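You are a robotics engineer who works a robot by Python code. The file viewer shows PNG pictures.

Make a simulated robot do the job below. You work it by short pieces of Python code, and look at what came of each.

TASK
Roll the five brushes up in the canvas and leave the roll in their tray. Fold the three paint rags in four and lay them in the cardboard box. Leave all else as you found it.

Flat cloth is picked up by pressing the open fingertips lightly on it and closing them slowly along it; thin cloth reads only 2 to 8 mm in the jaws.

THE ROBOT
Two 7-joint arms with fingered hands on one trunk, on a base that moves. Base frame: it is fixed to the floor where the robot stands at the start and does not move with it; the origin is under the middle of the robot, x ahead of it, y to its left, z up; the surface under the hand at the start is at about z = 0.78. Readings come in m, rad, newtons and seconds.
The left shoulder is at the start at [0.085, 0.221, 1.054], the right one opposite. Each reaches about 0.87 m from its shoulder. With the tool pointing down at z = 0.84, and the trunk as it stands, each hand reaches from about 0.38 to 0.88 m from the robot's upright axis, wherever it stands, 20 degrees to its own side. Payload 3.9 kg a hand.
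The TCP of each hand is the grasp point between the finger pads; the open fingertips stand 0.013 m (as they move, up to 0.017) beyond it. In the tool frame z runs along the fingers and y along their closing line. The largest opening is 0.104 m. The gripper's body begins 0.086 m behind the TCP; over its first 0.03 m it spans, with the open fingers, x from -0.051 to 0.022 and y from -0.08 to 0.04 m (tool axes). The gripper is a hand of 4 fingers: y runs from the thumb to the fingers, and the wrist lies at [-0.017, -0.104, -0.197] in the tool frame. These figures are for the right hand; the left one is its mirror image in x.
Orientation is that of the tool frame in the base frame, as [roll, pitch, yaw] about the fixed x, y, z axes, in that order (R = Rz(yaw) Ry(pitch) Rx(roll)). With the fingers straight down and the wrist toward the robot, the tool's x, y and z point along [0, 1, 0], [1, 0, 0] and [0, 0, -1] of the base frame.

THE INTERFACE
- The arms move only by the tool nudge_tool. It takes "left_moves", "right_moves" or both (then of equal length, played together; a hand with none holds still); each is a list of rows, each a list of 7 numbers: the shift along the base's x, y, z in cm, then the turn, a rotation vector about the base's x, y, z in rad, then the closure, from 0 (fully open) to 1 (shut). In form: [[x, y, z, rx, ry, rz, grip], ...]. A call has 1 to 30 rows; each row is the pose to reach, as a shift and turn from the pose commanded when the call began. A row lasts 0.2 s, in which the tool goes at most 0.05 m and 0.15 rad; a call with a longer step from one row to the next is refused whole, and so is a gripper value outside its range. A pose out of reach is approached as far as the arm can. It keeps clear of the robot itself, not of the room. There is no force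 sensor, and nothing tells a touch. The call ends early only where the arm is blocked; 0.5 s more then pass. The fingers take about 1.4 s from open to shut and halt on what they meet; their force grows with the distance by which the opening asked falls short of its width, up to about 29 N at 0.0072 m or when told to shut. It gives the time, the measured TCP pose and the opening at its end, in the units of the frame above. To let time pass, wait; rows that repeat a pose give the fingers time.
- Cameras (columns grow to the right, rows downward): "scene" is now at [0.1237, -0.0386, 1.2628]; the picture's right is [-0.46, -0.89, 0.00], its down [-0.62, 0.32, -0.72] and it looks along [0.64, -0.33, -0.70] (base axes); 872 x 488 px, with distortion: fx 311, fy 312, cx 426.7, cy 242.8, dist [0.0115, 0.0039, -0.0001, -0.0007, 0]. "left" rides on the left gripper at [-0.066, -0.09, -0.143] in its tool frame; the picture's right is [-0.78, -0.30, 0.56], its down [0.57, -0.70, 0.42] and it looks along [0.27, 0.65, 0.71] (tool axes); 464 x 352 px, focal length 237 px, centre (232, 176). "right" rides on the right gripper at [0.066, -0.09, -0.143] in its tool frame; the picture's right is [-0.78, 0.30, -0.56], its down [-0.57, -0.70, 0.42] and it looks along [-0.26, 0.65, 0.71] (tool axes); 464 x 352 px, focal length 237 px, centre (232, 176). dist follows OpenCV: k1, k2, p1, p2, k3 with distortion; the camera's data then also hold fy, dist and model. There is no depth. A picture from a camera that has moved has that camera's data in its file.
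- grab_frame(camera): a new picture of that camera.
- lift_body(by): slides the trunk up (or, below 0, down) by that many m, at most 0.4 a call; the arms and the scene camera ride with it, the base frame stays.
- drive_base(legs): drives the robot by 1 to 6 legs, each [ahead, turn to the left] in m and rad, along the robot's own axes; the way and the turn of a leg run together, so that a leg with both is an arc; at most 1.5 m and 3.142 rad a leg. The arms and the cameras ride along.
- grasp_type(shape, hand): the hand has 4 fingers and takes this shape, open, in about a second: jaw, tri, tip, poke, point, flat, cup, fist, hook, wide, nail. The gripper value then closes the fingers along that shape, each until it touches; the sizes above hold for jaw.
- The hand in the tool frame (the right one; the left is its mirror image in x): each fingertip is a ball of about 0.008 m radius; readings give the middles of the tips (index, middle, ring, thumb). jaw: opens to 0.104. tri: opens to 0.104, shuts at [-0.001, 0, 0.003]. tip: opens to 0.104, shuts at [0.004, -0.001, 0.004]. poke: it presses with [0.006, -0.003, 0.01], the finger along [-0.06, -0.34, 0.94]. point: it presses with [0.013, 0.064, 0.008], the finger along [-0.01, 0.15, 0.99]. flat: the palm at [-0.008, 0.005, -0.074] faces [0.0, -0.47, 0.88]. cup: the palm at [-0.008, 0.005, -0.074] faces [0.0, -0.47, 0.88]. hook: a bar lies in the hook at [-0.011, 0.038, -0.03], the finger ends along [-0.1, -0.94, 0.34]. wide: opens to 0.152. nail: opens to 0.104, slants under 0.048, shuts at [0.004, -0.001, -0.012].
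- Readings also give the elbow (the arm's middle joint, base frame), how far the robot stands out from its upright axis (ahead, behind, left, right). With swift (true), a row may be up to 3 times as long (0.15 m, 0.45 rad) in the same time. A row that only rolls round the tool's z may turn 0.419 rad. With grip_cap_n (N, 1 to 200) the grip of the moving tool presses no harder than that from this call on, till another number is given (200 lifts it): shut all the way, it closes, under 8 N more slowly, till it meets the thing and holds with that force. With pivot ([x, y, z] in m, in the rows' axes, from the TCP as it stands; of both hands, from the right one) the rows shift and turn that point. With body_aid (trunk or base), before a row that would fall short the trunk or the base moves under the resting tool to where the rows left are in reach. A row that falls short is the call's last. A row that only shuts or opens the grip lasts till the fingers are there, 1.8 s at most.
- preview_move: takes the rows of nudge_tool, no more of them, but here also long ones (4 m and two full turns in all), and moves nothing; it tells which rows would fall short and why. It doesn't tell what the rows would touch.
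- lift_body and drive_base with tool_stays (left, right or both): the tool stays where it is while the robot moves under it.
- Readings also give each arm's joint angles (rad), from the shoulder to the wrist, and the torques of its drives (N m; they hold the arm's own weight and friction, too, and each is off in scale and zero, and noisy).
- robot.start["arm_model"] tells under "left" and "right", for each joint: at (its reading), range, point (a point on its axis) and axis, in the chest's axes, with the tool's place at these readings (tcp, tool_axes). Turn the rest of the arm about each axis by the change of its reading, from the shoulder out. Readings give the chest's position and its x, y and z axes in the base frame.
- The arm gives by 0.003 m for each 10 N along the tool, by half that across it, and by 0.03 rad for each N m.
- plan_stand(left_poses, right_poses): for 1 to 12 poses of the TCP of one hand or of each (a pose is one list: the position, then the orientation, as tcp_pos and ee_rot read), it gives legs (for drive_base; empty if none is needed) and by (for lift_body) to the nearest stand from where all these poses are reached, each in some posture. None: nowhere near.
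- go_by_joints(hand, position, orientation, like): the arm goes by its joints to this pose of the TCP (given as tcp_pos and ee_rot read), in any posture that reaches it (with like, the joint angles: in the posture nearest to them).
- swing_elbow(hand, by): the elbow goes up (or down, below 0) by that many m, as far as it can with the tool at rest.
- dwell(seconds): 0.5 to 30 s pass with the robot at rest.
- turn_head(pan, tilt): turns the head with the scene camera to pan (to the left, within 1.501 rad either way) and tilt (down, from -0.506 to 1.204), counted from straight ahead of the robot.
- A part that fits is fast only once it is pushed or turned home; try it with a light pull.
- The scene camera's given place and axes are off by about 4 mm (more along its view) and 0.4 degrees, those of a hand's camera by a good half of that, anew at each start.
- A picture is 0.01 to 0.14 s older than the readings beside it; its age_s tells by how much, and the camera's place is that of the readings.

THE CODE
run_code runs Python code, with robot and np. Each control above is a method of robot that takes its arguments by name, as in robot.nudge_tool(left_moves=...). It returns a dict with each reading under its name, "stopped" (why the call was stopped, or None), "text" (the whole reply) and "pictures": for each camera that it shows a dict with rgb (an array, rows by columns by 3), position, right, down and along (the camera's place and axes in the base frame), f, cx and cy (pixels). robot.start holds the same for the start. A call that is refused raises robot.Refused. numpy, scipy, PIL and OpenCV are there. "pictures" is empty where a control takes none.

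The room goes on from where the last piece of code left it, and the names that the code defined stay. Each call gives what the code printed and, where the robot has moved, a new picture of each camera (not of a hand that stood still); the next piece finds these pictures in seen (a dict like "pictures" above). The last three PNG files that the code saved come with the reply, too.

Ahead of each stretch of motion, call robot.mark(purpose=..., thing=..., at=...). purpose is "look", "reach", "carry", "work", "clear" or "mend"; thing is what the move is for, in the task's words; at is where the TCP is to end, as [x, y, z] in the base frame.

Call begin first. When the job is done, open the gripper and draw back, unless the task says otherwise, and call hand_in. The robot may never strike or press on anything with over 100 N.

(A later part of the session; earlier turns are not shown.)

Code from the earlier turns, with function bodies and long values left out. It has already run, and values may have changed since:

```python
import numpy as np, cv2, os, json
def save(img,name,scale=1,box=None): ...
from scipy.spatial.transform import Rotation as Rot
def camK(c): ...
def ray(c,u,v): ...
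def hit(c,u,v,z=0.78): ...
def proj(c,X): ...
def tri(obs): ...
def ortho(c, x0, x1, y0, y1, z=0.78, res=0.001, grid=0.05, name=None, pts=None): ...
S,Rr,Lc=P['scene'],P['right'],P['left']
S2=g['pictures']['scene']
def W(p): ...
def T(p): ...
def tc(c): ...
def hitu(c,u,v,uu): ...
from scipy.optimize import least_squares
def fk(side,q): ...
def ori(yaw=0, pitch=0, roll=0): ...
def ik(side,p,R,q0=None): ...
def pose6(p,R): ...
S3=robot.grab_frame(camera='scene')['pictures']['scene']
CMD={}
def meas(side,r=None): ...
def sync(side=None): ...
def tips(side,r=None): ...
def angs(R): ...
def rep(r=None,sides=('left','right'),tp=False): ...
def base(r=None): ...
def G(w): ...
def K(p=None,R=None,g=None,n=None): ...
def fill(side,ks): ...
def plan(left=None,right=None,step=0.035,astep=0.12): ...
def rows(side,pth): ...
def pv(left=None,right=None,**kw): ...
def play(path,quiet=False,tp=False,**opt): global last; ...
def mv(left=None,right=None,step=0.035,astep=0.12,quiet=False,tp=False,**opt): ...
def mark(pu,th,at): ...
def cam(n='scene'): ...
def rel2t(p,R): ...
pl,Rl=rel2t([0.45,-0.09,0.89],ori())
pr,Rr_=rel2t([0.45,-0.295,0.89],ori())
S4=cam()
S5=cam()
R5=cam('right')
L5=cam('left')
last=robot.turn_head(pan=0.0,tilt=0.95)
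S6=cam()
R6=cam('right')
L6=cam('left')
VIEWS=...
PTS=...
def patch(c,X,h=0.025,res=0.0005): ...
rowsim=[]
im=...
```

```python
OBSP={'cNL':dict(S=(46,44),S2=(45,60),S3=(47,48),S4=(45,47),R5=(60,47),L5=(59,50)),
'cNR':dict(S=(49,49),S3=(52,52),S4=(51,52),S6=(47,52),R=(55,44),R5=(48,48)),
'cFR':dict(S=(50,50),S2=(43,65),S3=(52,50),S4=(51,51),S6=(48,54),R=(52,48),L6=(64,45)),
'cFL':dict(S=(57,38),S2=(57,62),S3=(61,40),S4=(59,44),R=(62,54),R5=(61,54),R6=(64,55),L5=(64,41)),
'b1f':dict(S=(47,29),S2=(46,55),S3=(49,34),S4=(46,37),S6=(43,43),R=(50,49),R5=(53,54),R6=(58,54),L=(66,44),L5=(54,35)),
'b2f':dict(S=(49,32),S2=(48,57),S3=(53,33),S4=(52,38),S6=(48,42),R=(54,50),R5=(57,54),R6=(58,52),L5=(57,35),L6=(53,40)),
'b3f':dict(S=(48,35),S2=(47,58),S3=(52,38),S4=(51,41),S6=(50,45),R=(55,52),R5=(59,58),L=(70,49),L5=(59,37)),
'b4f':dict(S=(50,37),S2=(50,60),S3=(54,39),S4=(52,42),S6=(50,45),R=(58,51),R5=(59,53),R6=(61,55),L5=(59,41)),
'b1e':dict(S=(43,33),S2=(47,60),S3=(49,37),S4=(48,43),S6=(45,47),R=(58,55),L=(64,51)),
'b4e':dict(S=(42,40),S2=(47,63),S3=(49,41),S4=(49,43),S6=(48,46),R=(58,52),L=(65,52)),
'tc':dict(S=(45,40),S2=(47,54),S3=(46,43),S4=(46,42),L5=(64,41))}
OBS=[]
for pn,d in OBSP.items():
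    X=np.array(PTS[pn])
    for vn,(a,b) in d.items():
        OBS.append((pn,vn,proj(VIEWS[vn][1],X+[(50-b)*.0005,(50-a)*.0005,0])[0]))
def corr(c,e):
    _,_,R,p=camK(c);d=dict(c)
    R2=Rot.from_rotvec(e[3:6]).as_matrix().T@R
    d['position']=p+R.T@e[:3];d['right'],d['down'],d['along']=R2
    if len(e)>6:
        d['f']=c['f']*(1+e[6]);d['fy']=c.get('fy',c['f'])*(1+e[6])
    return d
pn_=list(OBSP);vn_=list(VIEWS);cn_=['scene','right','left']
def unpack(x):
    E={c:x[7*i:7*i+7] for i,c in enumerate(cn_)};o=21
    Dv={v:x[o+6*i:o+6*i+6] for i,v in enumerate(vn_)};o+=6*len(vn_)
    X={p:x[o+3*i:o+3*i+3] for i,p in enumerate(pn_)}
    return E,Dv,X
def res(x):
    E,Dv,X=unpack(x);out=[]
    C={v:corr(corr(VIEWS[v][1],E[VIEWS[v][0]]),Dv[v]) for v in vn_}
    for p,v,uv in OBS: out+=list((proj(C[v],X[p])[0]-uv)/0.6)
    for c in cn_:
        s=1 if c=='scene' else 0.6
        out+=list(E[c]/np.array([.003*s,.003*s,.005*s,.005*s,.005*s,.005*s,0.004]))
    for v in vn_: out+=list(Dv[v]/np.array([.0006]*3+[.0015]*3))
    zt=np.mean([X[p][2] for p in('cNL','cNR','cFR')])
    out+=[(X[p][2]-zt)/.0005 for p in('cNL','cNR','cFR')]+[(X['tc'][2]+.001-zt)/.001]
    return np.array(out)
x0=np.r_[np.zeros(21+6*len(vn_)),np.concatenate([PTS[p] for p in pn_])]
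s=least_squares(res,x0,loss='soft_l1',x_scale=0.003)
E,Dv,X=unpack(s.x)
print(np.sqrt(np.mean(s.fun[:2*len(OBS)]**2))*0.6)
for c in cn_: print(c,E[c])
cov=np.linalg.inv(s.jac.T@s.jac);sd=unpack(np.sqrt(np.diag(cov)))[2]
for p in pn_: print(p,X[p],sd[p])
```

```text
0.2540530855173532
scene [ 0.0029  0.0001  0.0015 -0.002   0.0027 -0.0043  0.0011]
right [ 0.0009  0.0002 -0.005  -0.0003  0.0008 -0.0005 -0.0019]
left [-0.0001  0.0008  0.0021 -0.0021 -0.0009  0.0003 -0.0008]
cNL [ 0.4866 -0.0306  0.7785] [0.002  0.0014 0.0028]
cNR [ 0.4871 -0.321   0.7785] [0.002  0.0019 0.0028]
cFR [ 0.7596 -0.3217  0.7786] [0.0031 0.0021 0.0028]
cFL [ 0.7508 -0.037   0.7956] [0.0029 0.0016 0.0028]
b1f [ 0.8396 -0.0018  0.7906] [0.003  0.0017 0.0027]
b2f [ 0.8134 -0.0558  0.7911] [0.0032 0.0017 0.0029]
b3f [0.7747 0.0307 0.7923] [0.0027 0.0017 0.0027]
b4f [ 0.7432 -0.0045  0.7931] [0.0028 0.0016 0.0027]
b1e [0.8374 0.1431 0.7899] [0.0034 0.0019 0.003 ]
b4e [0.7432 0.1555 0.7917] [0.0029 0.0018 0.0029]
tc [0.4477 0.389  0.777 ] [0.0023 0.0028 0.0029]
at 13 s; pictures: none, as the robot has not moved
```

```python
ECAL={k:v.copy() for k,v in E.items()}
def cam(n='scene'): return corr(tc(robot.grab_frame(camera=n)['pictures'][n]),ECAL[n])
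mark('reach','canvas',[0.578,-0.277,0.79])
mv([K([0.578,-0.075,0.81],ori(),G(0.07)),K([0.578,-0.075,0.797],n=2)],[K([0.578,-0.277,0.81],ori(),G(0.07)),K([0.578,-0.277,0.797],n=2)],tp=True)
ref={s:(meas(s)[0][2]-CMD[s][0][2],np.array(last[s+'_fingertips']),np.array(last[s+'_joint torques'])) for s in CMD}
for z in(0.793,0.790):
    mv([K([0.578,-0.075,z],n=1)],[K([0.578,-0.277,z],n=1)],quiet=True)
    for s in CMD:
        print(z,s,'dz mm %.1f'%((meas(s)[0][2]-z)*1000),'tips z',tips(s)[:,2],'dtip',((np.array(last[s+'_fingertips'])-ref[s][1])[:,1:]*1000).round(1).tolist(),'dtau',(np.array(last[s+'_joint torques'])-ref[s][2]).round(1))
```

```text
left tcp [ 0.5763 -0.0738  0.7952] err mm [-1.7  1.2 -1.8] ypr [-0.1  0.  -0.1] w 0.0687 elbow [0.36 0.27 0.96]
   tips [[0.6196, -0.0852, 0.7918], [0.6199, -0.0624, 0.7913], [0.6195, -0.0409, 0.7957], [0.532, -0.0738, 0.7923]] 
   q [0.508, 0.216, -1.267, 1.733, -0.101, -1.538, 1.419] tau [8.17, -2.64, 6.15, 7.12, -1.35, 0.25, 0.32]
right tcp [ 0.5765 -0.278   0.7967] err mm [-1.5 -1.  -0.3] ypr [-0.1 -0.   0. ] w 0.0712 elbow [ 0.13 -0.32  0.95]
   tips [[0.6195, -0.2677, 0.7931], [0.6201, -0.2887, 0.7925], [0.6195, -0.3106, 0.7965], [0.5338, -0.2775, 0.7932]] 
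   q [-0.342, 0.436, -0.143, 2.176, 0.206, -1.124, 0.288] tau [5.78, 2.42, 4.02, 11.6, -1.22, 0.73, -0.09]
0.793 left dz mm -0.6 tips z [0.7891 0.7886 0.793  0.7894] dtip [[0.0, 0.0], [0.0, 0.0], [0.0, 0.0], [0.0, 0.0]] dtau [-0.8 -1.2 -0.9 -1.2  0.5  0.  -0. ]
0.793 right dz mm 0.5 tips z [0.7899 0.7893 0.7933 0.79  ] dtip [[0.0, 0.0], [0.0, 0.0], [0.0, 0.0], [0.0, 0.0]] dtau [-0.5 -0.   0.2 -0.2  0.   0.1 -0. ]
0.79 left dz mm 1.9 tips z [0.7889 0.7894 0.7927 0.7886] dtip [[0.0, 0.0], [-1.9, -1.1], [0.0, 0.0], [0.0, 0.0]] dtau [-1.8 -0.4 -2.5 -1.9  1.3  0.1 -0.1]
0.79 right dz mm 2.3 tips z [0.7888 0.7882 0.7923 0.7887] dtip [[0.0, 0.0], [0.0, 0.0], [0.0, 0.0], [0.0, 0.0]] dtau [-2.1 -0.6 -0.9 -1.2  0.4 -0.3 -0. ]
at 15 s; pictures: scene, right, left
```

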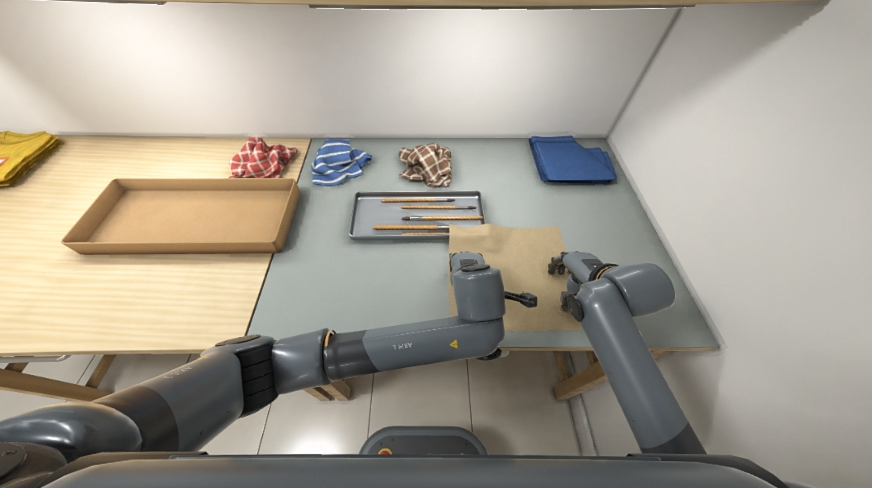

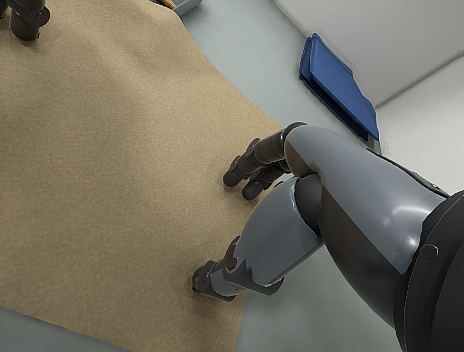

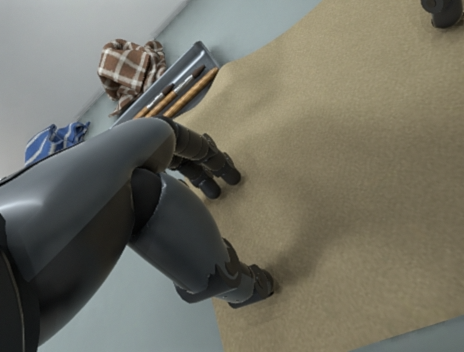

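```python
mark('work','canvas',[0.523,-0.277,0.79])
mv([K([0.522,-0.075,0.7905],n=5)],[K([0.522,-0.277,0.7905],n=5)],tp=True)
def views(box=(0.4,0.92,-0.36,0.3),z=0.781,res=0.001,names=('scene','left','right'),name='a.png'):
    global C
    C={n:cam(n) for n in names}
    ims=[ortho(C[n],*box,z=z,res=res) for n in names]
    save(np.hstack(ims),name)
views()
```

```text
left tcp [ 0.5232 -0.0742  0.7921] err mm [1.2 0.8 1.6] ypr [-0.1  0.5 -0.2] w 0.0497 elbow [0.34 0.28 0.95]
   tips [[0.5564, -0.0838, 0.788], [0.5624, -0.0636, 0.7885], [0.5549, -0.0428, 0.7918], [0.498, -0.0742, 0.789]] 
   q [0.433, 0.236, -1.356, 1.833, -0.194, -1.606, 1.478] tau [3.54, -3.51, 2.45, 5.49, 0.39, 0.04, 0.1]
right tcp [ 0.5243 -0.277   0.792 ] err mm [ 2.3 -0.   1.5] ypr [ 0.   0.1 -0.1] w 0.0623 elbow [ 0.07 -0.31  0.97]
   tips [[0.5624, -0.2668, 0.7882], [0.5679, -0.2877, 0.7879], [0.5652, -0.31, 0.7925], [0.4886, -0.2771, 0.7888]] 
   q [-0.532, 0.426, -0.145, 2.297, 0.166, -1.059, 0.272] tau [1.71, 2.48, 2.88, 9.64, -0.56, 0.28, -0.07]
at 17 s; pictures: scene, right, left, a.png
```

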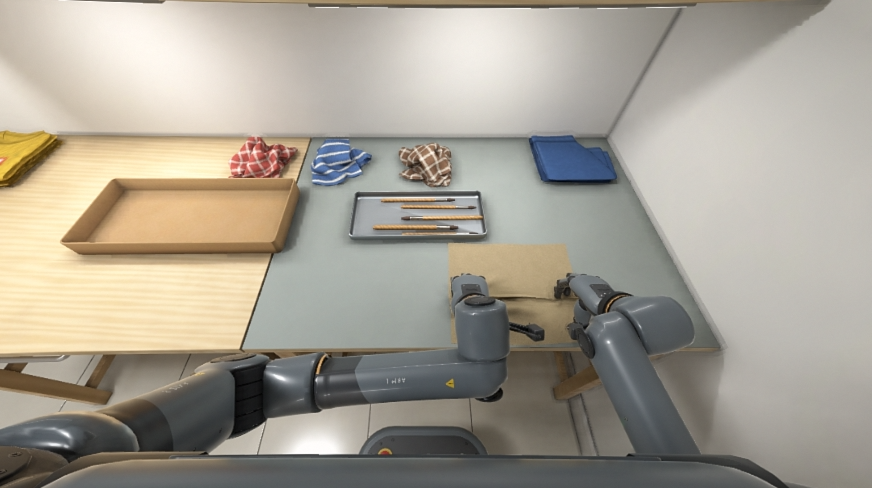

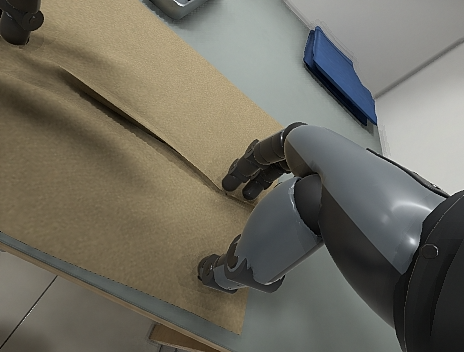

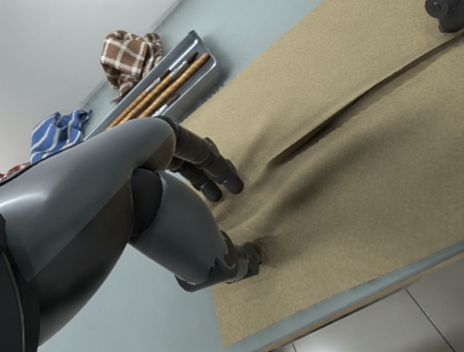

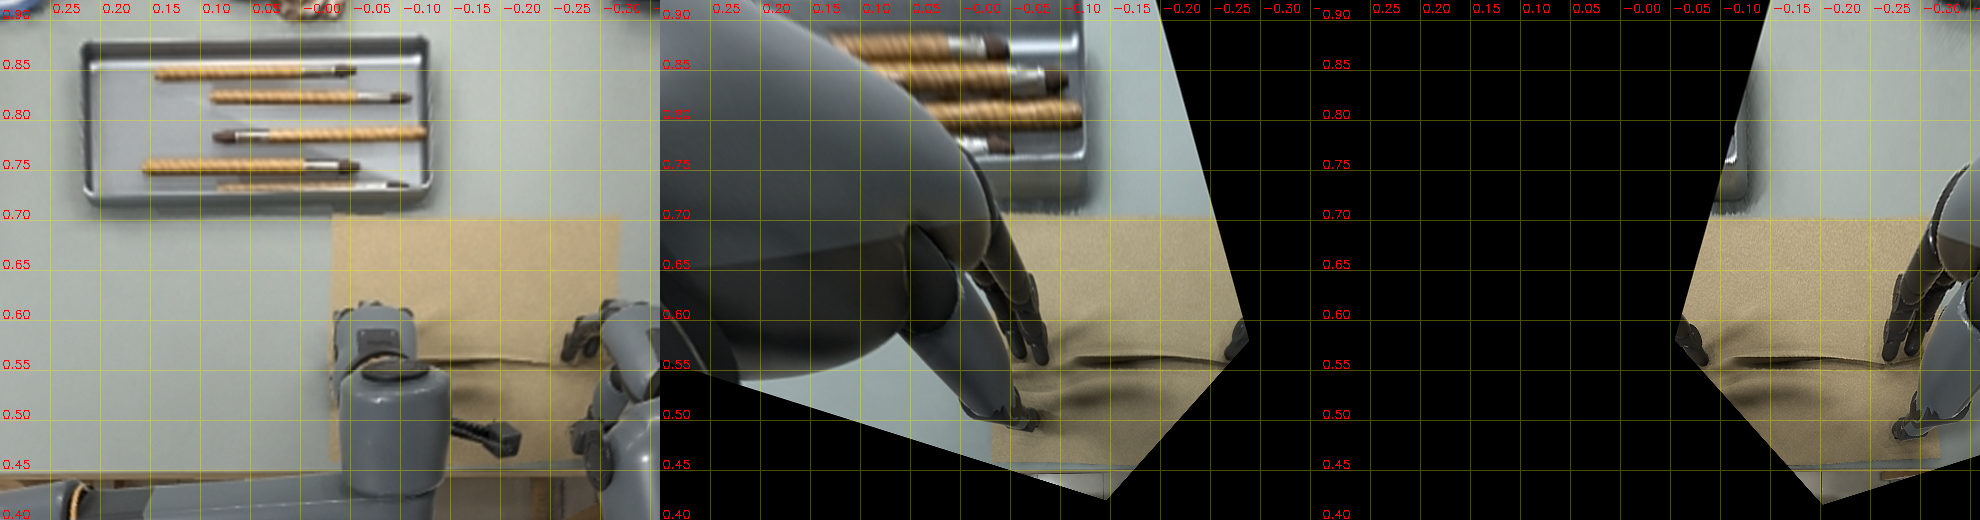

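```python
mark('work','canvas',[0.514,-0.277,0.79])
mv([K([0.514,-0.075,0.7903],g=G(0.09),n=4),K(n=2)],[K([0.514,-0.277,0.7903],g=G(0.09),n=4),K(n=2)],tp=True)
views(box=(0.4,0.75,-0.36,0.05),res=0.0008)
```

```text
left tcp [ 0.5114 -0.0758  0.7936] err mm [-2.6 -0.8  3.3] ypr [-0.2  0.6 -0.2] w 0.0911 elbow [0.34 0.28 0.95]
   tips [[0.5641, -0.0883, 0.7902], [0.5671, -0.0652, 0.7909], [0.5634, -0.0423, 0.7935], [0.4561, -0.0754, 0.7896]] 
   q [0.419, 0.234, -1.375, 1.845, -0.213, -1.62, 1.489] tau [5.81, -2.14, 5.52, 4.58, -0.68, 0.2, 0.21]
right tcp [ 0.5129 -0.2779  0.7926] err mm [-1.1 -0.9  2.3] ypr [-0.1  0.1  0. ] w 0.0908 elbow [ 0.06 -0.3   0.97]
   tips [[0.5652, -0.2658, 0.7888], [0.5696, -0.2893, 0.7883], [0.5651, -0.3123, 0.7916], [0.4587, -0.2777, 0.7898]] 
   q [-0.569, 0.426, -0.14, 2.316, 0.164, -1.042, 0.267] tau [3.03, 1.61, 3.35, 10.68, -0.99, 0.6, -0.04]
at 18 s; pictures: scene, right, left, a.png
```

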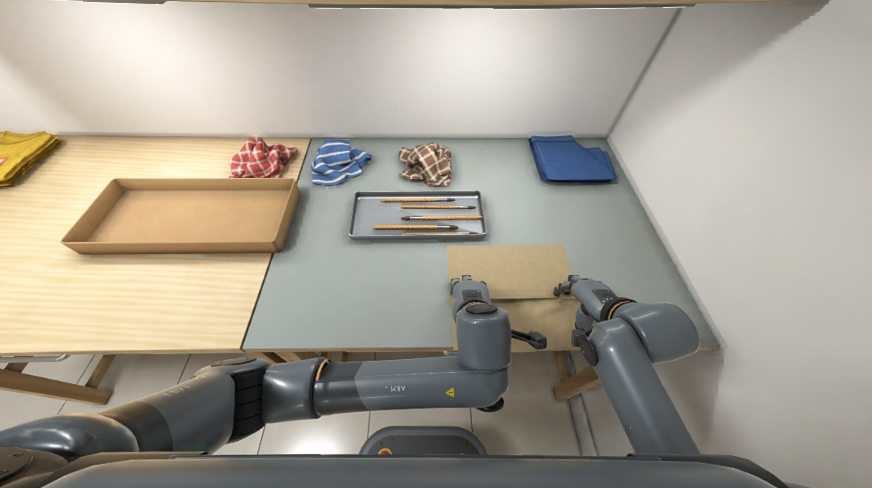

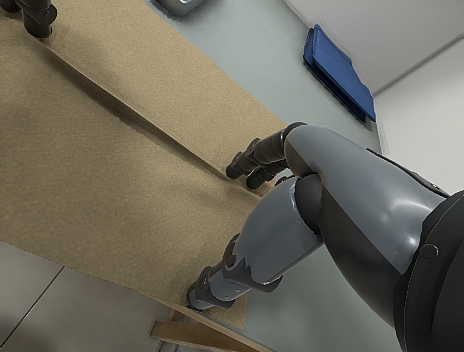

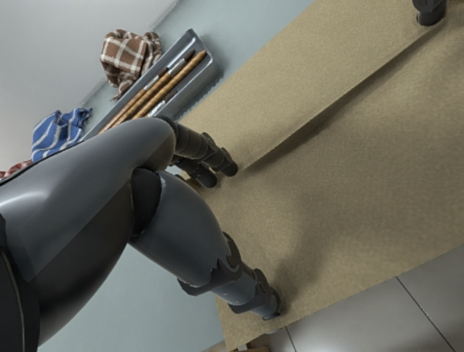

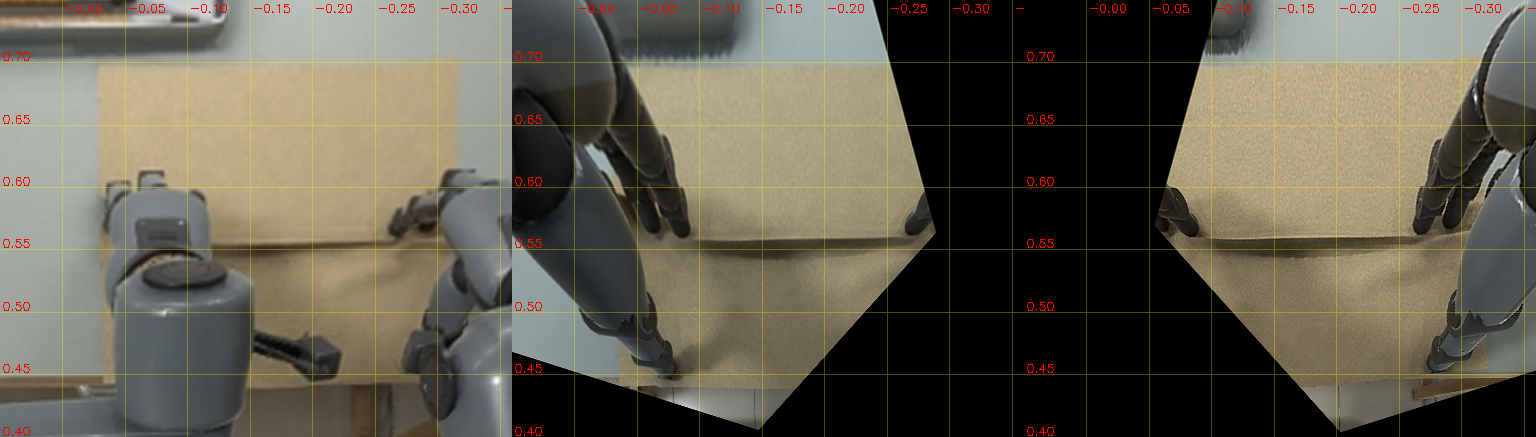

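```python
mark('reach','brush',[0.775,-0.015,0.85])
mv([K([0.52,-0.075,0.825],n=1),K([0.62,-0.045,0.87])],[K([0.514,-0.28,0.825],n=1),K([0.51,-0.30,0.87],g=G(0.04))],quiet=True)
last=robot.grasp_type(shape='nail',hand='left');CMD['left'][2]=0.
print(last['left_fingertips'],last['left_width'])
mv([K([0.772,-0.012,0.845],ori(),G(0.022)),K(n=1)],tp=True)
print(last['left_fingertips'])
C={n:cam(n) for n in('scene','left','right')}
save(C['left']['rgb'],'b.png',3)
save(np.hstack([ortho(C[n],0.66,0.92,-0.16,0.24,z=0.791,res=0.0005,grid=0.02) for n in('scene','left')]),'a.png')
save(np.hstack([ortho(C[n],0.4,0.75,-0.36,0.05,z=0.781,res=0.0008) for n in('scene','right')]),'c.png')
```

```text
[[-0.0122, 0.0546, 0.0036], [0.0116, -0.0036, -0.0443], [0.0297, -0.008, -0.049], [0.0003, -0.0597, 0.0011]] 0.0935
left tcp [ 0.7698 -0.0121  0.8455] err mm [-2.2 -0.1  0.5] ypr [-0.1 -0.1 -0.1] w 0.0271 elbow [0.43 0.27 1.02]
   tips [[0.7884, -0.022, 0.8571], [0.7666, -0.0013, 0.8917], [0.7632, 0.0182, 0.8998], [0.747, -0.0121, 0.8598]] 
   q [0.789, 0.244, -0.967, 1.374, 0.211, -1.293, 1.119] tau [13.96, 0.8, 7.06, 6.06, -1.24, 0.54, 0.33]
[[-0.0099, 0.0186, -0.0116], [0.0107, -0.0033, -0.0462], [0.0302, -0.0068, -0.0543], [-0.0001, -0.0228, -0.0142]]
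at 22 s; pictures: scene, right, left, b.png, a.png, c.png
```

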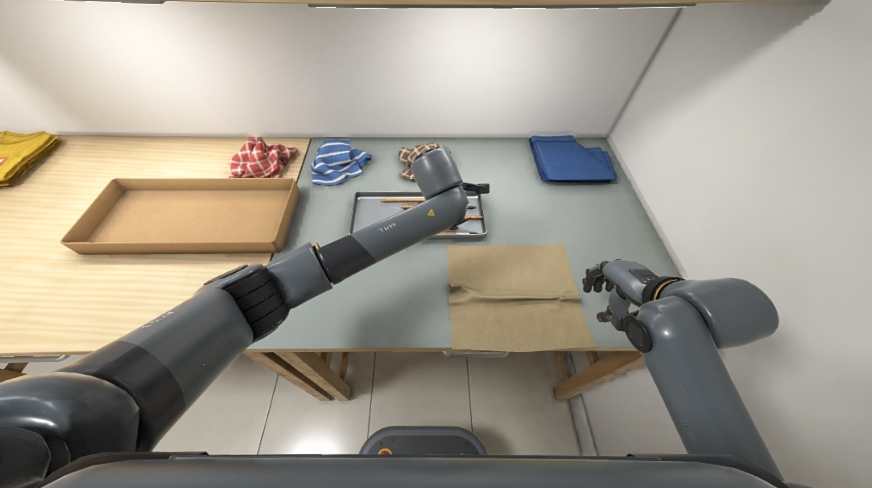

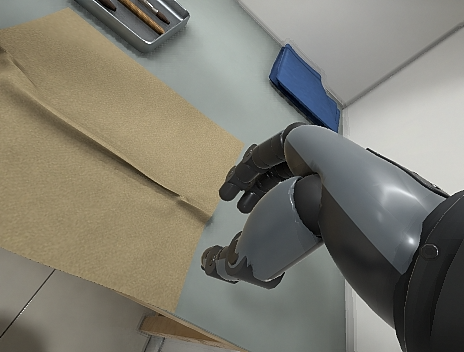

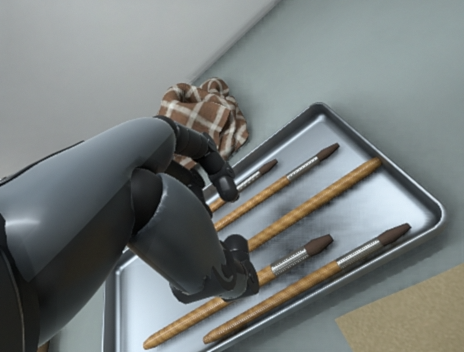

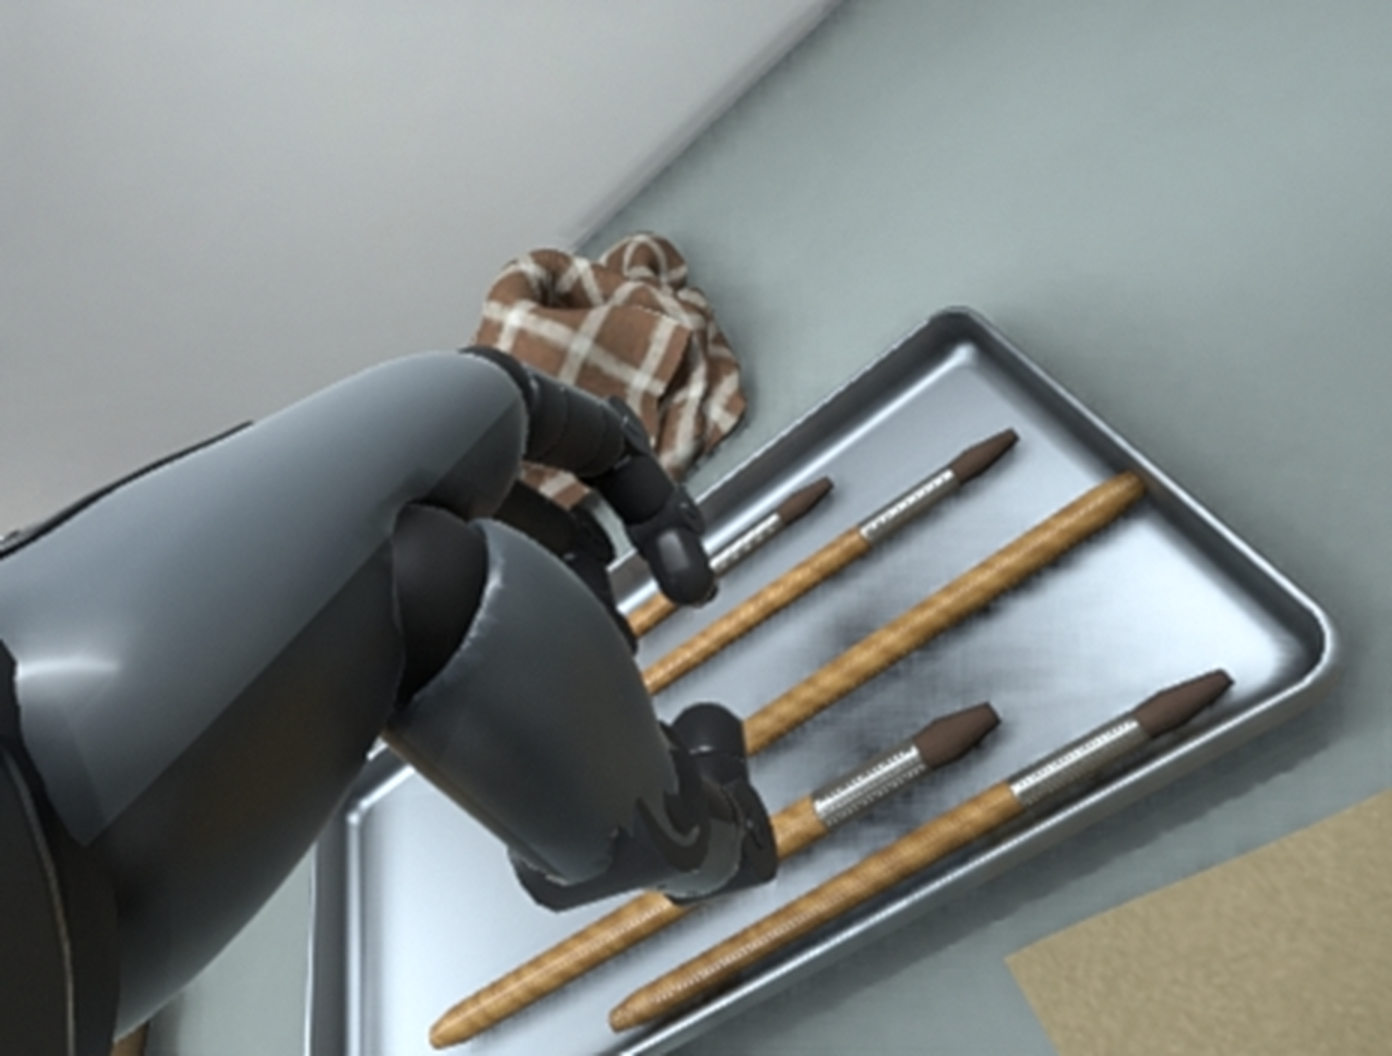

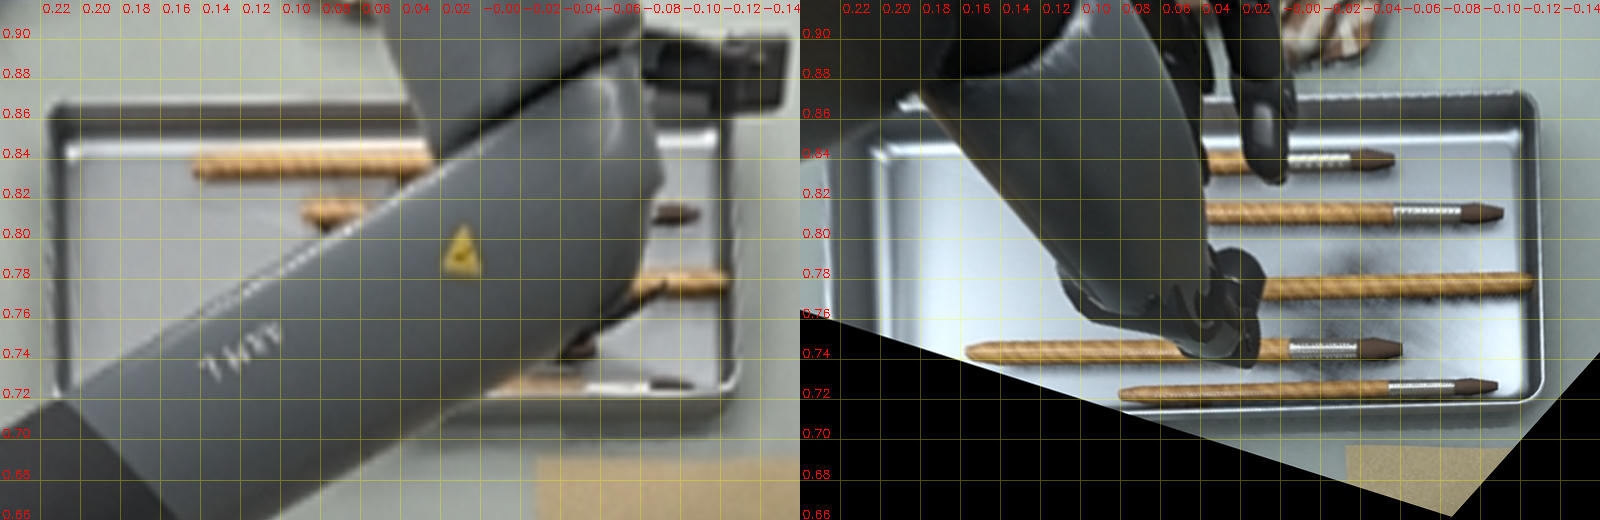

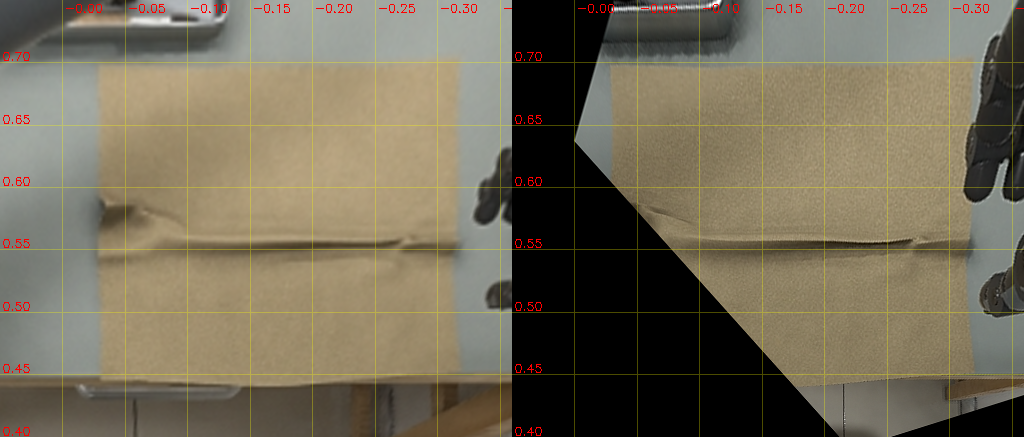

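```python
mark('reach','brush',[0.781,-0.013,0.781])
mv([K([0.781,-0.013,0.805],g=G(0.017),n=2),K([0.781,-0.013,0.785],n=2)],tp=True)
for z in(0.782,0.780,0.778,0.776):
    mv([K([0.781,-0.013,z],n=1)],quiet=True)
    e=(meas('left')[0][2]-z)*1000
    print(z,'dz %.1f'%e,tips('left')[[0,3]].round(4).tolist(),last['left_joint torques'])
    if e>1.5: break
save(cam('left')['rgb'],'b.png',2)
```

```text
left tcp [ 0.7793 -0.0136  0.7864] err mm [-1.7 -0.6  1.4] ypr [-0.1 -0.  -0.1] w 0.0163 elbow [0.42 0.25 1.01]
   tips [[0.7942, -0.0223, 0.7981], [0.775, -0.0028, 0.832], [0.7726, 0.0167, 0.8407], [0.7617, -0.0151, 0.8002]] 
   q [0.771, 0.183, -1.016, 1.176, 0.168, -1.129, 1.148] tau [10.94, 0.34, 5.13, 4.07, -0.36, 0.06, 0.1]
0.782 dz 3.6 [[0.7945, -0.0223, 0.7973], [0.7618, -0.014, 0.7995]] [9.75, -0.75, 3.9, 3.71, 0.24, -0.04, 0.17]
at 24 s; pictures: scene, left, b.png
```

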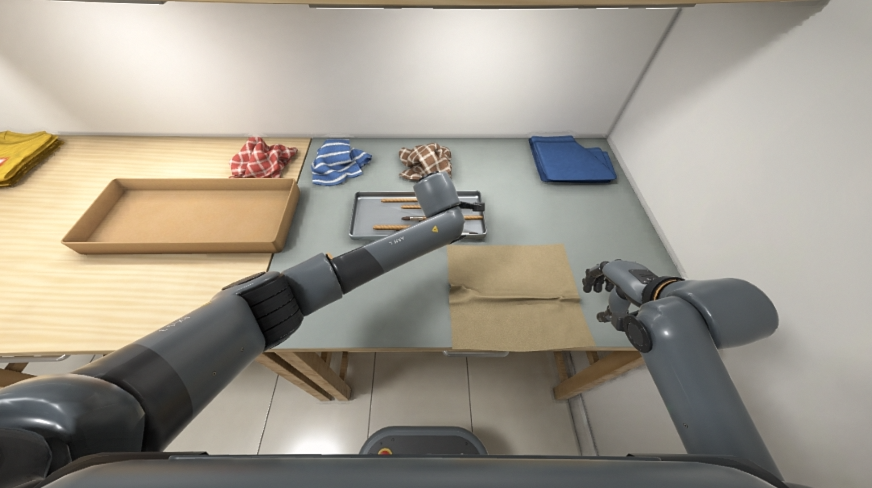

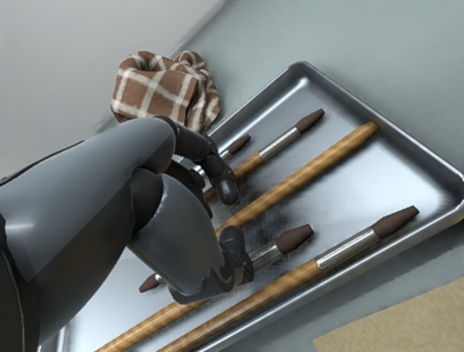

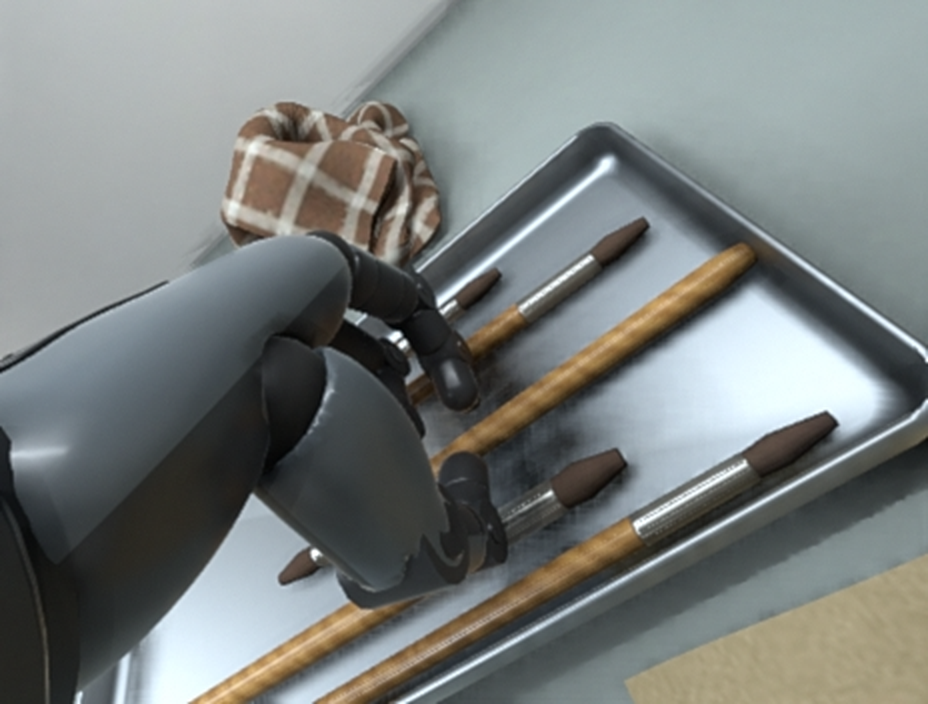

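```python
La=C['left'];Lb=cam('left')
for n,a,b in(('b4 bristle base',(917/3,756/3),(555/2,494/2)),('b4 tip',(996/3,712/3),(625/2,457/2)),('b5 ferrule',(1014/3,796/3),(637/2,531/2)),('b5 bristle base',(1137/3,724/3),(748/2,465/2)),('b5 tip',(1231/3,678/3),(835/2,419/2)),
   ('b2 ferrule',(864/3,536/3),(521/2,315/2)),('b2 tip',(1016/3,434/3),(648/2,223/2)),('b1 tip',(830/3,484/3),(500/2,272/2)),('b3 end',(1143/3,482/3),(755/2,252/2)),('canvas FL',(1006/3,959/3),(626/2,681/2))):
    print(n,tri([(La,a[0]-.33,a[1]-.33),(Lb,b[0]-.25,b[1]-.25)]))
print(last['left_fingertips'])
im=cv2.resize(Lb['rgb'],None,fx=4,fy=4,interpolation=cv2.INTER_CUBIC)
for t in tips('left'):
    uv=proj(Lb,t)[0];d=np.linalg.norm(t-Lb['position'])
    cv2.circle(im,tuple(int(x*4+1.5) for x in uv),int(4*237*.008/d),(255,0,0),1)
save(im,'a.png',1,(600,500,1400,1200))
```

```text
b4 bristle base (array([ 0.7499, -0.035 ,  0.7772]), [0.0003539665757134726, 0.0003539665757132684])
b4 tip (array([ 0.753 , -0.0596,  0.7662]), [0.00021321182252656825, 0.0002132118225265759])
b5 ferrule (array([ 0.7308, -0.0512,  0.7675]), [1.8616061482287238e-05, 1.861606148226543e-05])
b5 bristle base (array([ 0.7311, -0.0884,  0.7719]), [0.00041132885733899865, 0.0004113288573389901])
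b5 tip (array([ 0.7255, -0.1089,  0.7928]), [0.00025463119277493085, 0.0002546311927749055])
b2 ferrule (array([ 0.8201, -0.0558,  0.7804]), [0.00013428633453471228, 0.000134286334534732])
b2 tip (array([ 0.8192, -0.114 ,  0.781 ]), [0.0004941511176559831, 0.000494151117656023])
b1 tip (array([ 0.8457, -0.0567,  0.7827]), [0.0008474678430402189, 0.0008474678430402103])
b3 end (array([ 0.7802, -0.1283,  0.7851]), [0.0005022093698424755, 0.000502209369842455])
canvas FL (array([ 0.6984, -0.0281,  0.7687]), [0.00014582883054310835, 0.0001458288305431096])
[[-0.0087, 0.0149, -0.0117], [0.0107, -0.0043, -0.0456], [0.0302, -0.0068, -0.0543], [-0.0004, -0.0178, -0.0139]]
at 24 s; pictures: a.png
```

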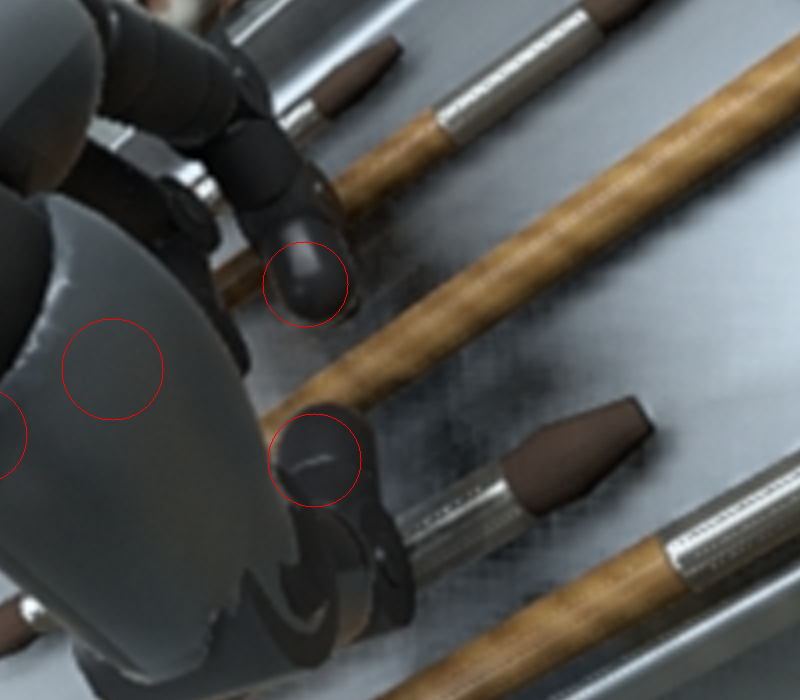

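```python
mv([K(g=1.0,n=1)],tp=True,grip_cap_n=5)
mark('carry','brush',[0.545,-0.172,0.795])
mv([K([0.781,-0.013,0.814],n=4)],tp=True)
C={n:cam(n) for n in('scene','left','right')}
save(C['left']['rgb'],'b.png',2)
```

```text
left tcp [ 0.7797 -0.0133  0.7853] err mm [-1.3 -0.3  3.3] ypr [-0.1 -0.1 -0.1] w 0.0074 elbow [0.43 0.24 1.01]
   tips [[0.7889, -0.0217, 0.7979], [0.7771, -0.0022, 0.8343], [0.7731, 0.0172, 0.8424], [0.7662, -0.0127, 0.7992]] 
   q [0.775, 0.178, -1.016, 1.166, 0.169, -1.126, 1.148] tau [9.7, 0.16, 3.74, 3.5, -0.15, 0.09, 0.24]
left tcp [ 0.7799 -0.0127  0.8119] err mm [-1.1  0.3 -2.1] ypr [-0.1 -0.  -0.1] w 0.0 elbow [0.43 0.25 1.01]
   tips [[0.7828, -0.0203, 0.8232], [0.7771, -0.0021, 0.8597], [0.7732, 0.0177, 0.869], [0.7741, -0.0125, 0.825]] 
   q [0.791, 0.213, -1.0, 1.253, 0.197, -1.196, 1.138] tau [14.55, 0.35, 7.13, 5.31, -1.08, 0.44, 0.25]
at 27 s; pictures: scene, left, b.png
```

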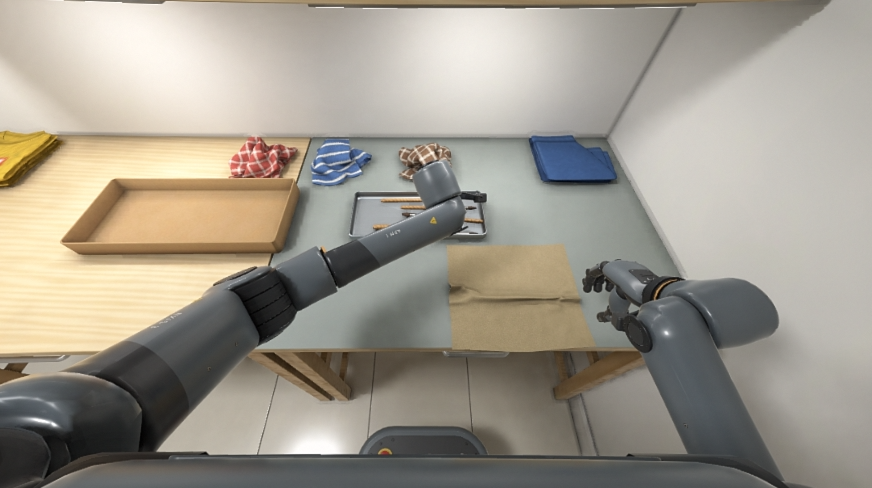

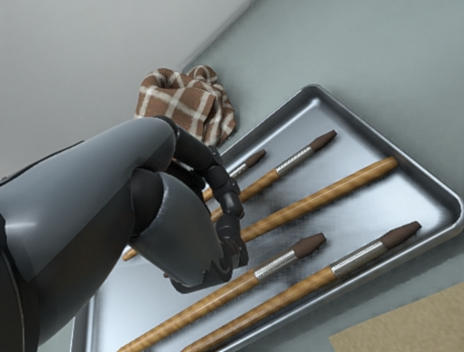

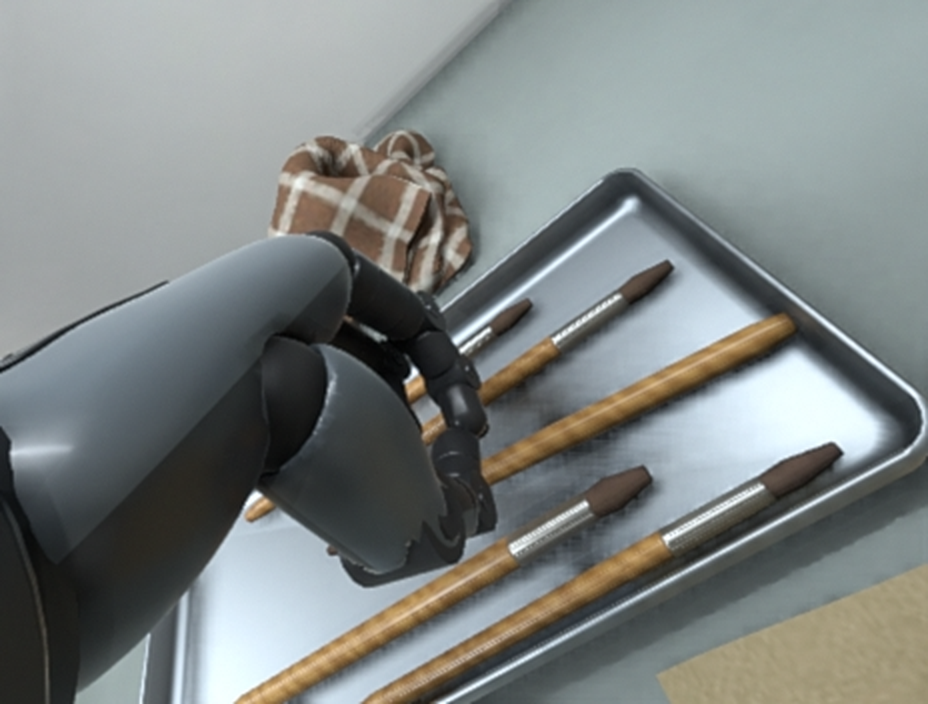

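```python
mark('mend','brush',[0.775,-0.02,0.80])
mv([K([0.777,-0.018,0.84],g=G(0.03),n=2)],quiet=True,grip_cap_n=8)
last=robot.grasp_type(shape='tri',hand='left');CMD['left'][2]=0.
print(last['left_fingertips'],last['left_width'])
C={n:cam(n) for n in('scene','left','right')}
save(np.hstack([ortho(C[n],0.66,0.92,-0.16,0.24,z=0.7945,res=0.0005,grid=0.02) for n in('scene','left')]),'a.png')
```

```text
[[-0.012, 0.058, 0.0026], [0.011, 0.056, 0.0037], [0.0302, -0.0066, -0.0537], [-0.0007, -0.0586, 0.0023]] 0.0998
at 29 s; pictures: scene, left, a.png
```

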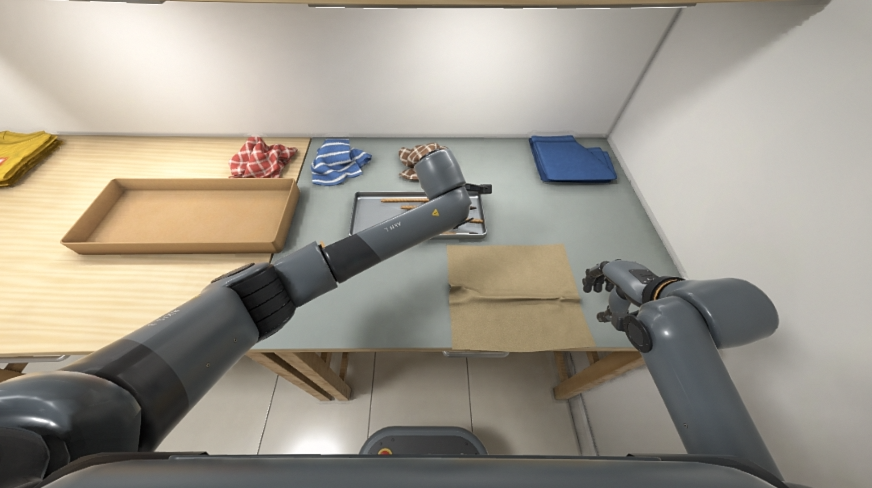

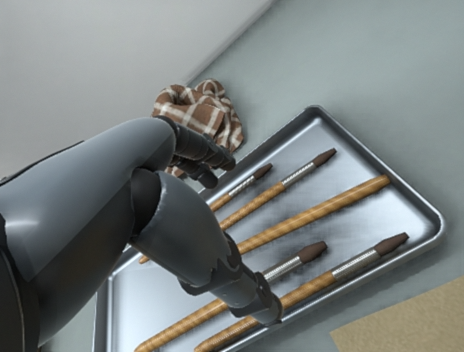

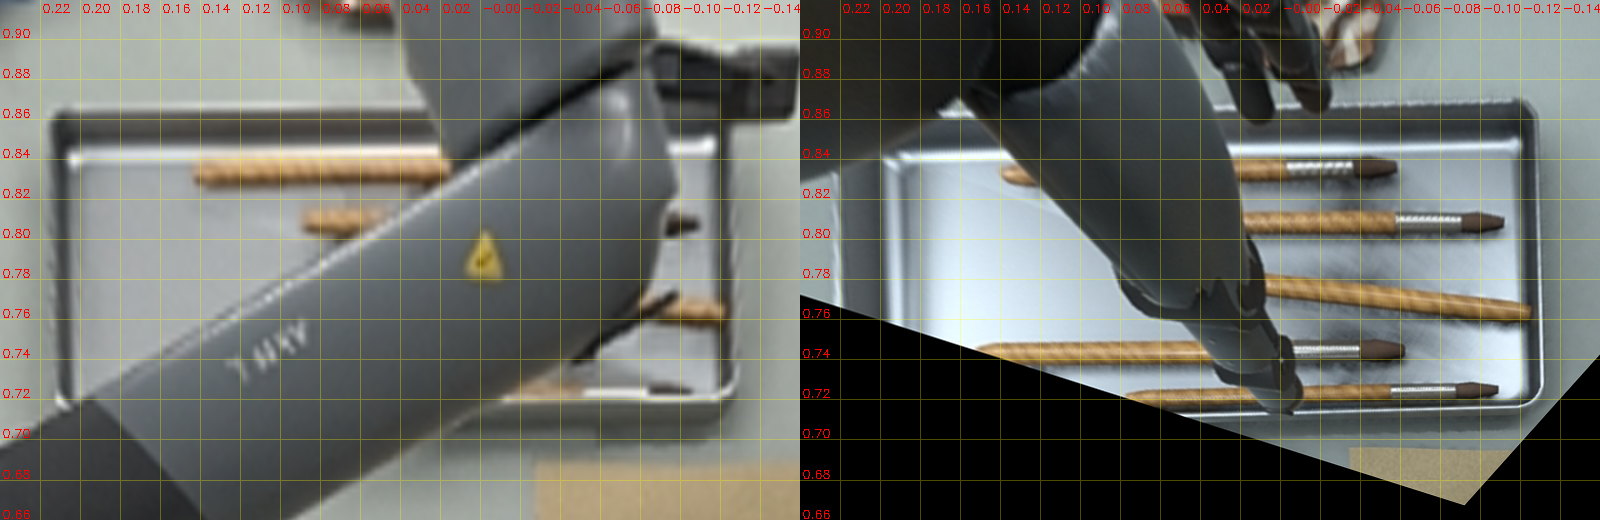

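```python
mark('mend','brush',[0.777,-0.02,0.80])
mv([K([0.778,-0.02,0.826],ori(-6),G(0.018),n=6),K([0.778,-0.02,0.808],n=2),K([0.778,-0.02,0.7995],n=1)],tp=True,grip_cap_n=8)
save(cam('left')['rgb'],'a.png',2)
mv([K(g=1.0,n=1)],tp=True,grip_cap_n=6)
mark('carry','brush',[0.545,-0.172,0.80])
mv([K([0.778,-0.018,0.832],n=4)],tp=True)
C={n:cam(n) for n in('scene','left','right')}
save(C['left']['rgb'],'b.png',2)
```

```text
left tcp [ 0.7766 -0.0204  0.797 ] err mm [-1.4 -0.4 -2.5] ypr [-6.2 -0.1  0.2] w 0.0182 elbow [0.43 0.26 1.01]
   tips [[0.7905, -0.0298, 0.7931], [0.7929, -0.0115, 0.794], [0.7742, 0.0096, 0.8521], [0.7608, -0.0184, 0.7953]] 
   q [0.778, 0.209, -1.014, 1.229, 0.216, -1.11, 1.049] tau [14.15, 0.42, 7.09, 5.99, -1.18, 0.4, 0.35]
left tcp [ 0.7764 -0.0215  0.7986] err mm [-1.6 -1.5 -0.9] ypr [-6.2  0.   0.1] w 0.0042 elbow [0.43 0.26 1.01]
   tips [[0.7842, -0.0297, 0.7947], [0.7879, -0.011, 0.7951], [0.7728, 0.009, 0.8578], [0.7652, -0.0205, 0.7952]] 
   q [0.778, 0.211, -1.012, 1.232, 0.216, -1.114, 1.049] tau [13.4, 0.81, 6.47, 5.29, -0.77, 0.2, 0.2]
left tcp [ 0.7776 -0.0177  0.8299] err mm [-0.4  0.3 -2.1] ypr [-6.2  0.   0.2] w 0.0 elbow [0.43 0.26 1.02]
   tips [[0.7831, -0.0255, 0.8256], [0.782, -0.0064, 0.8259], [0.7735, 0.0127, 0.885], [0.7719, -0.0166, 0.8264]] 
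   q [0.801, 0.248, -0.993, 1.318, 0.253, -1.187, 1.035] tau [15.27, -0.37, 7.12, 6.28, -1.16, 0.38, 0.26]
at 34 s; pictures: scene, left, a.png, b.png
```

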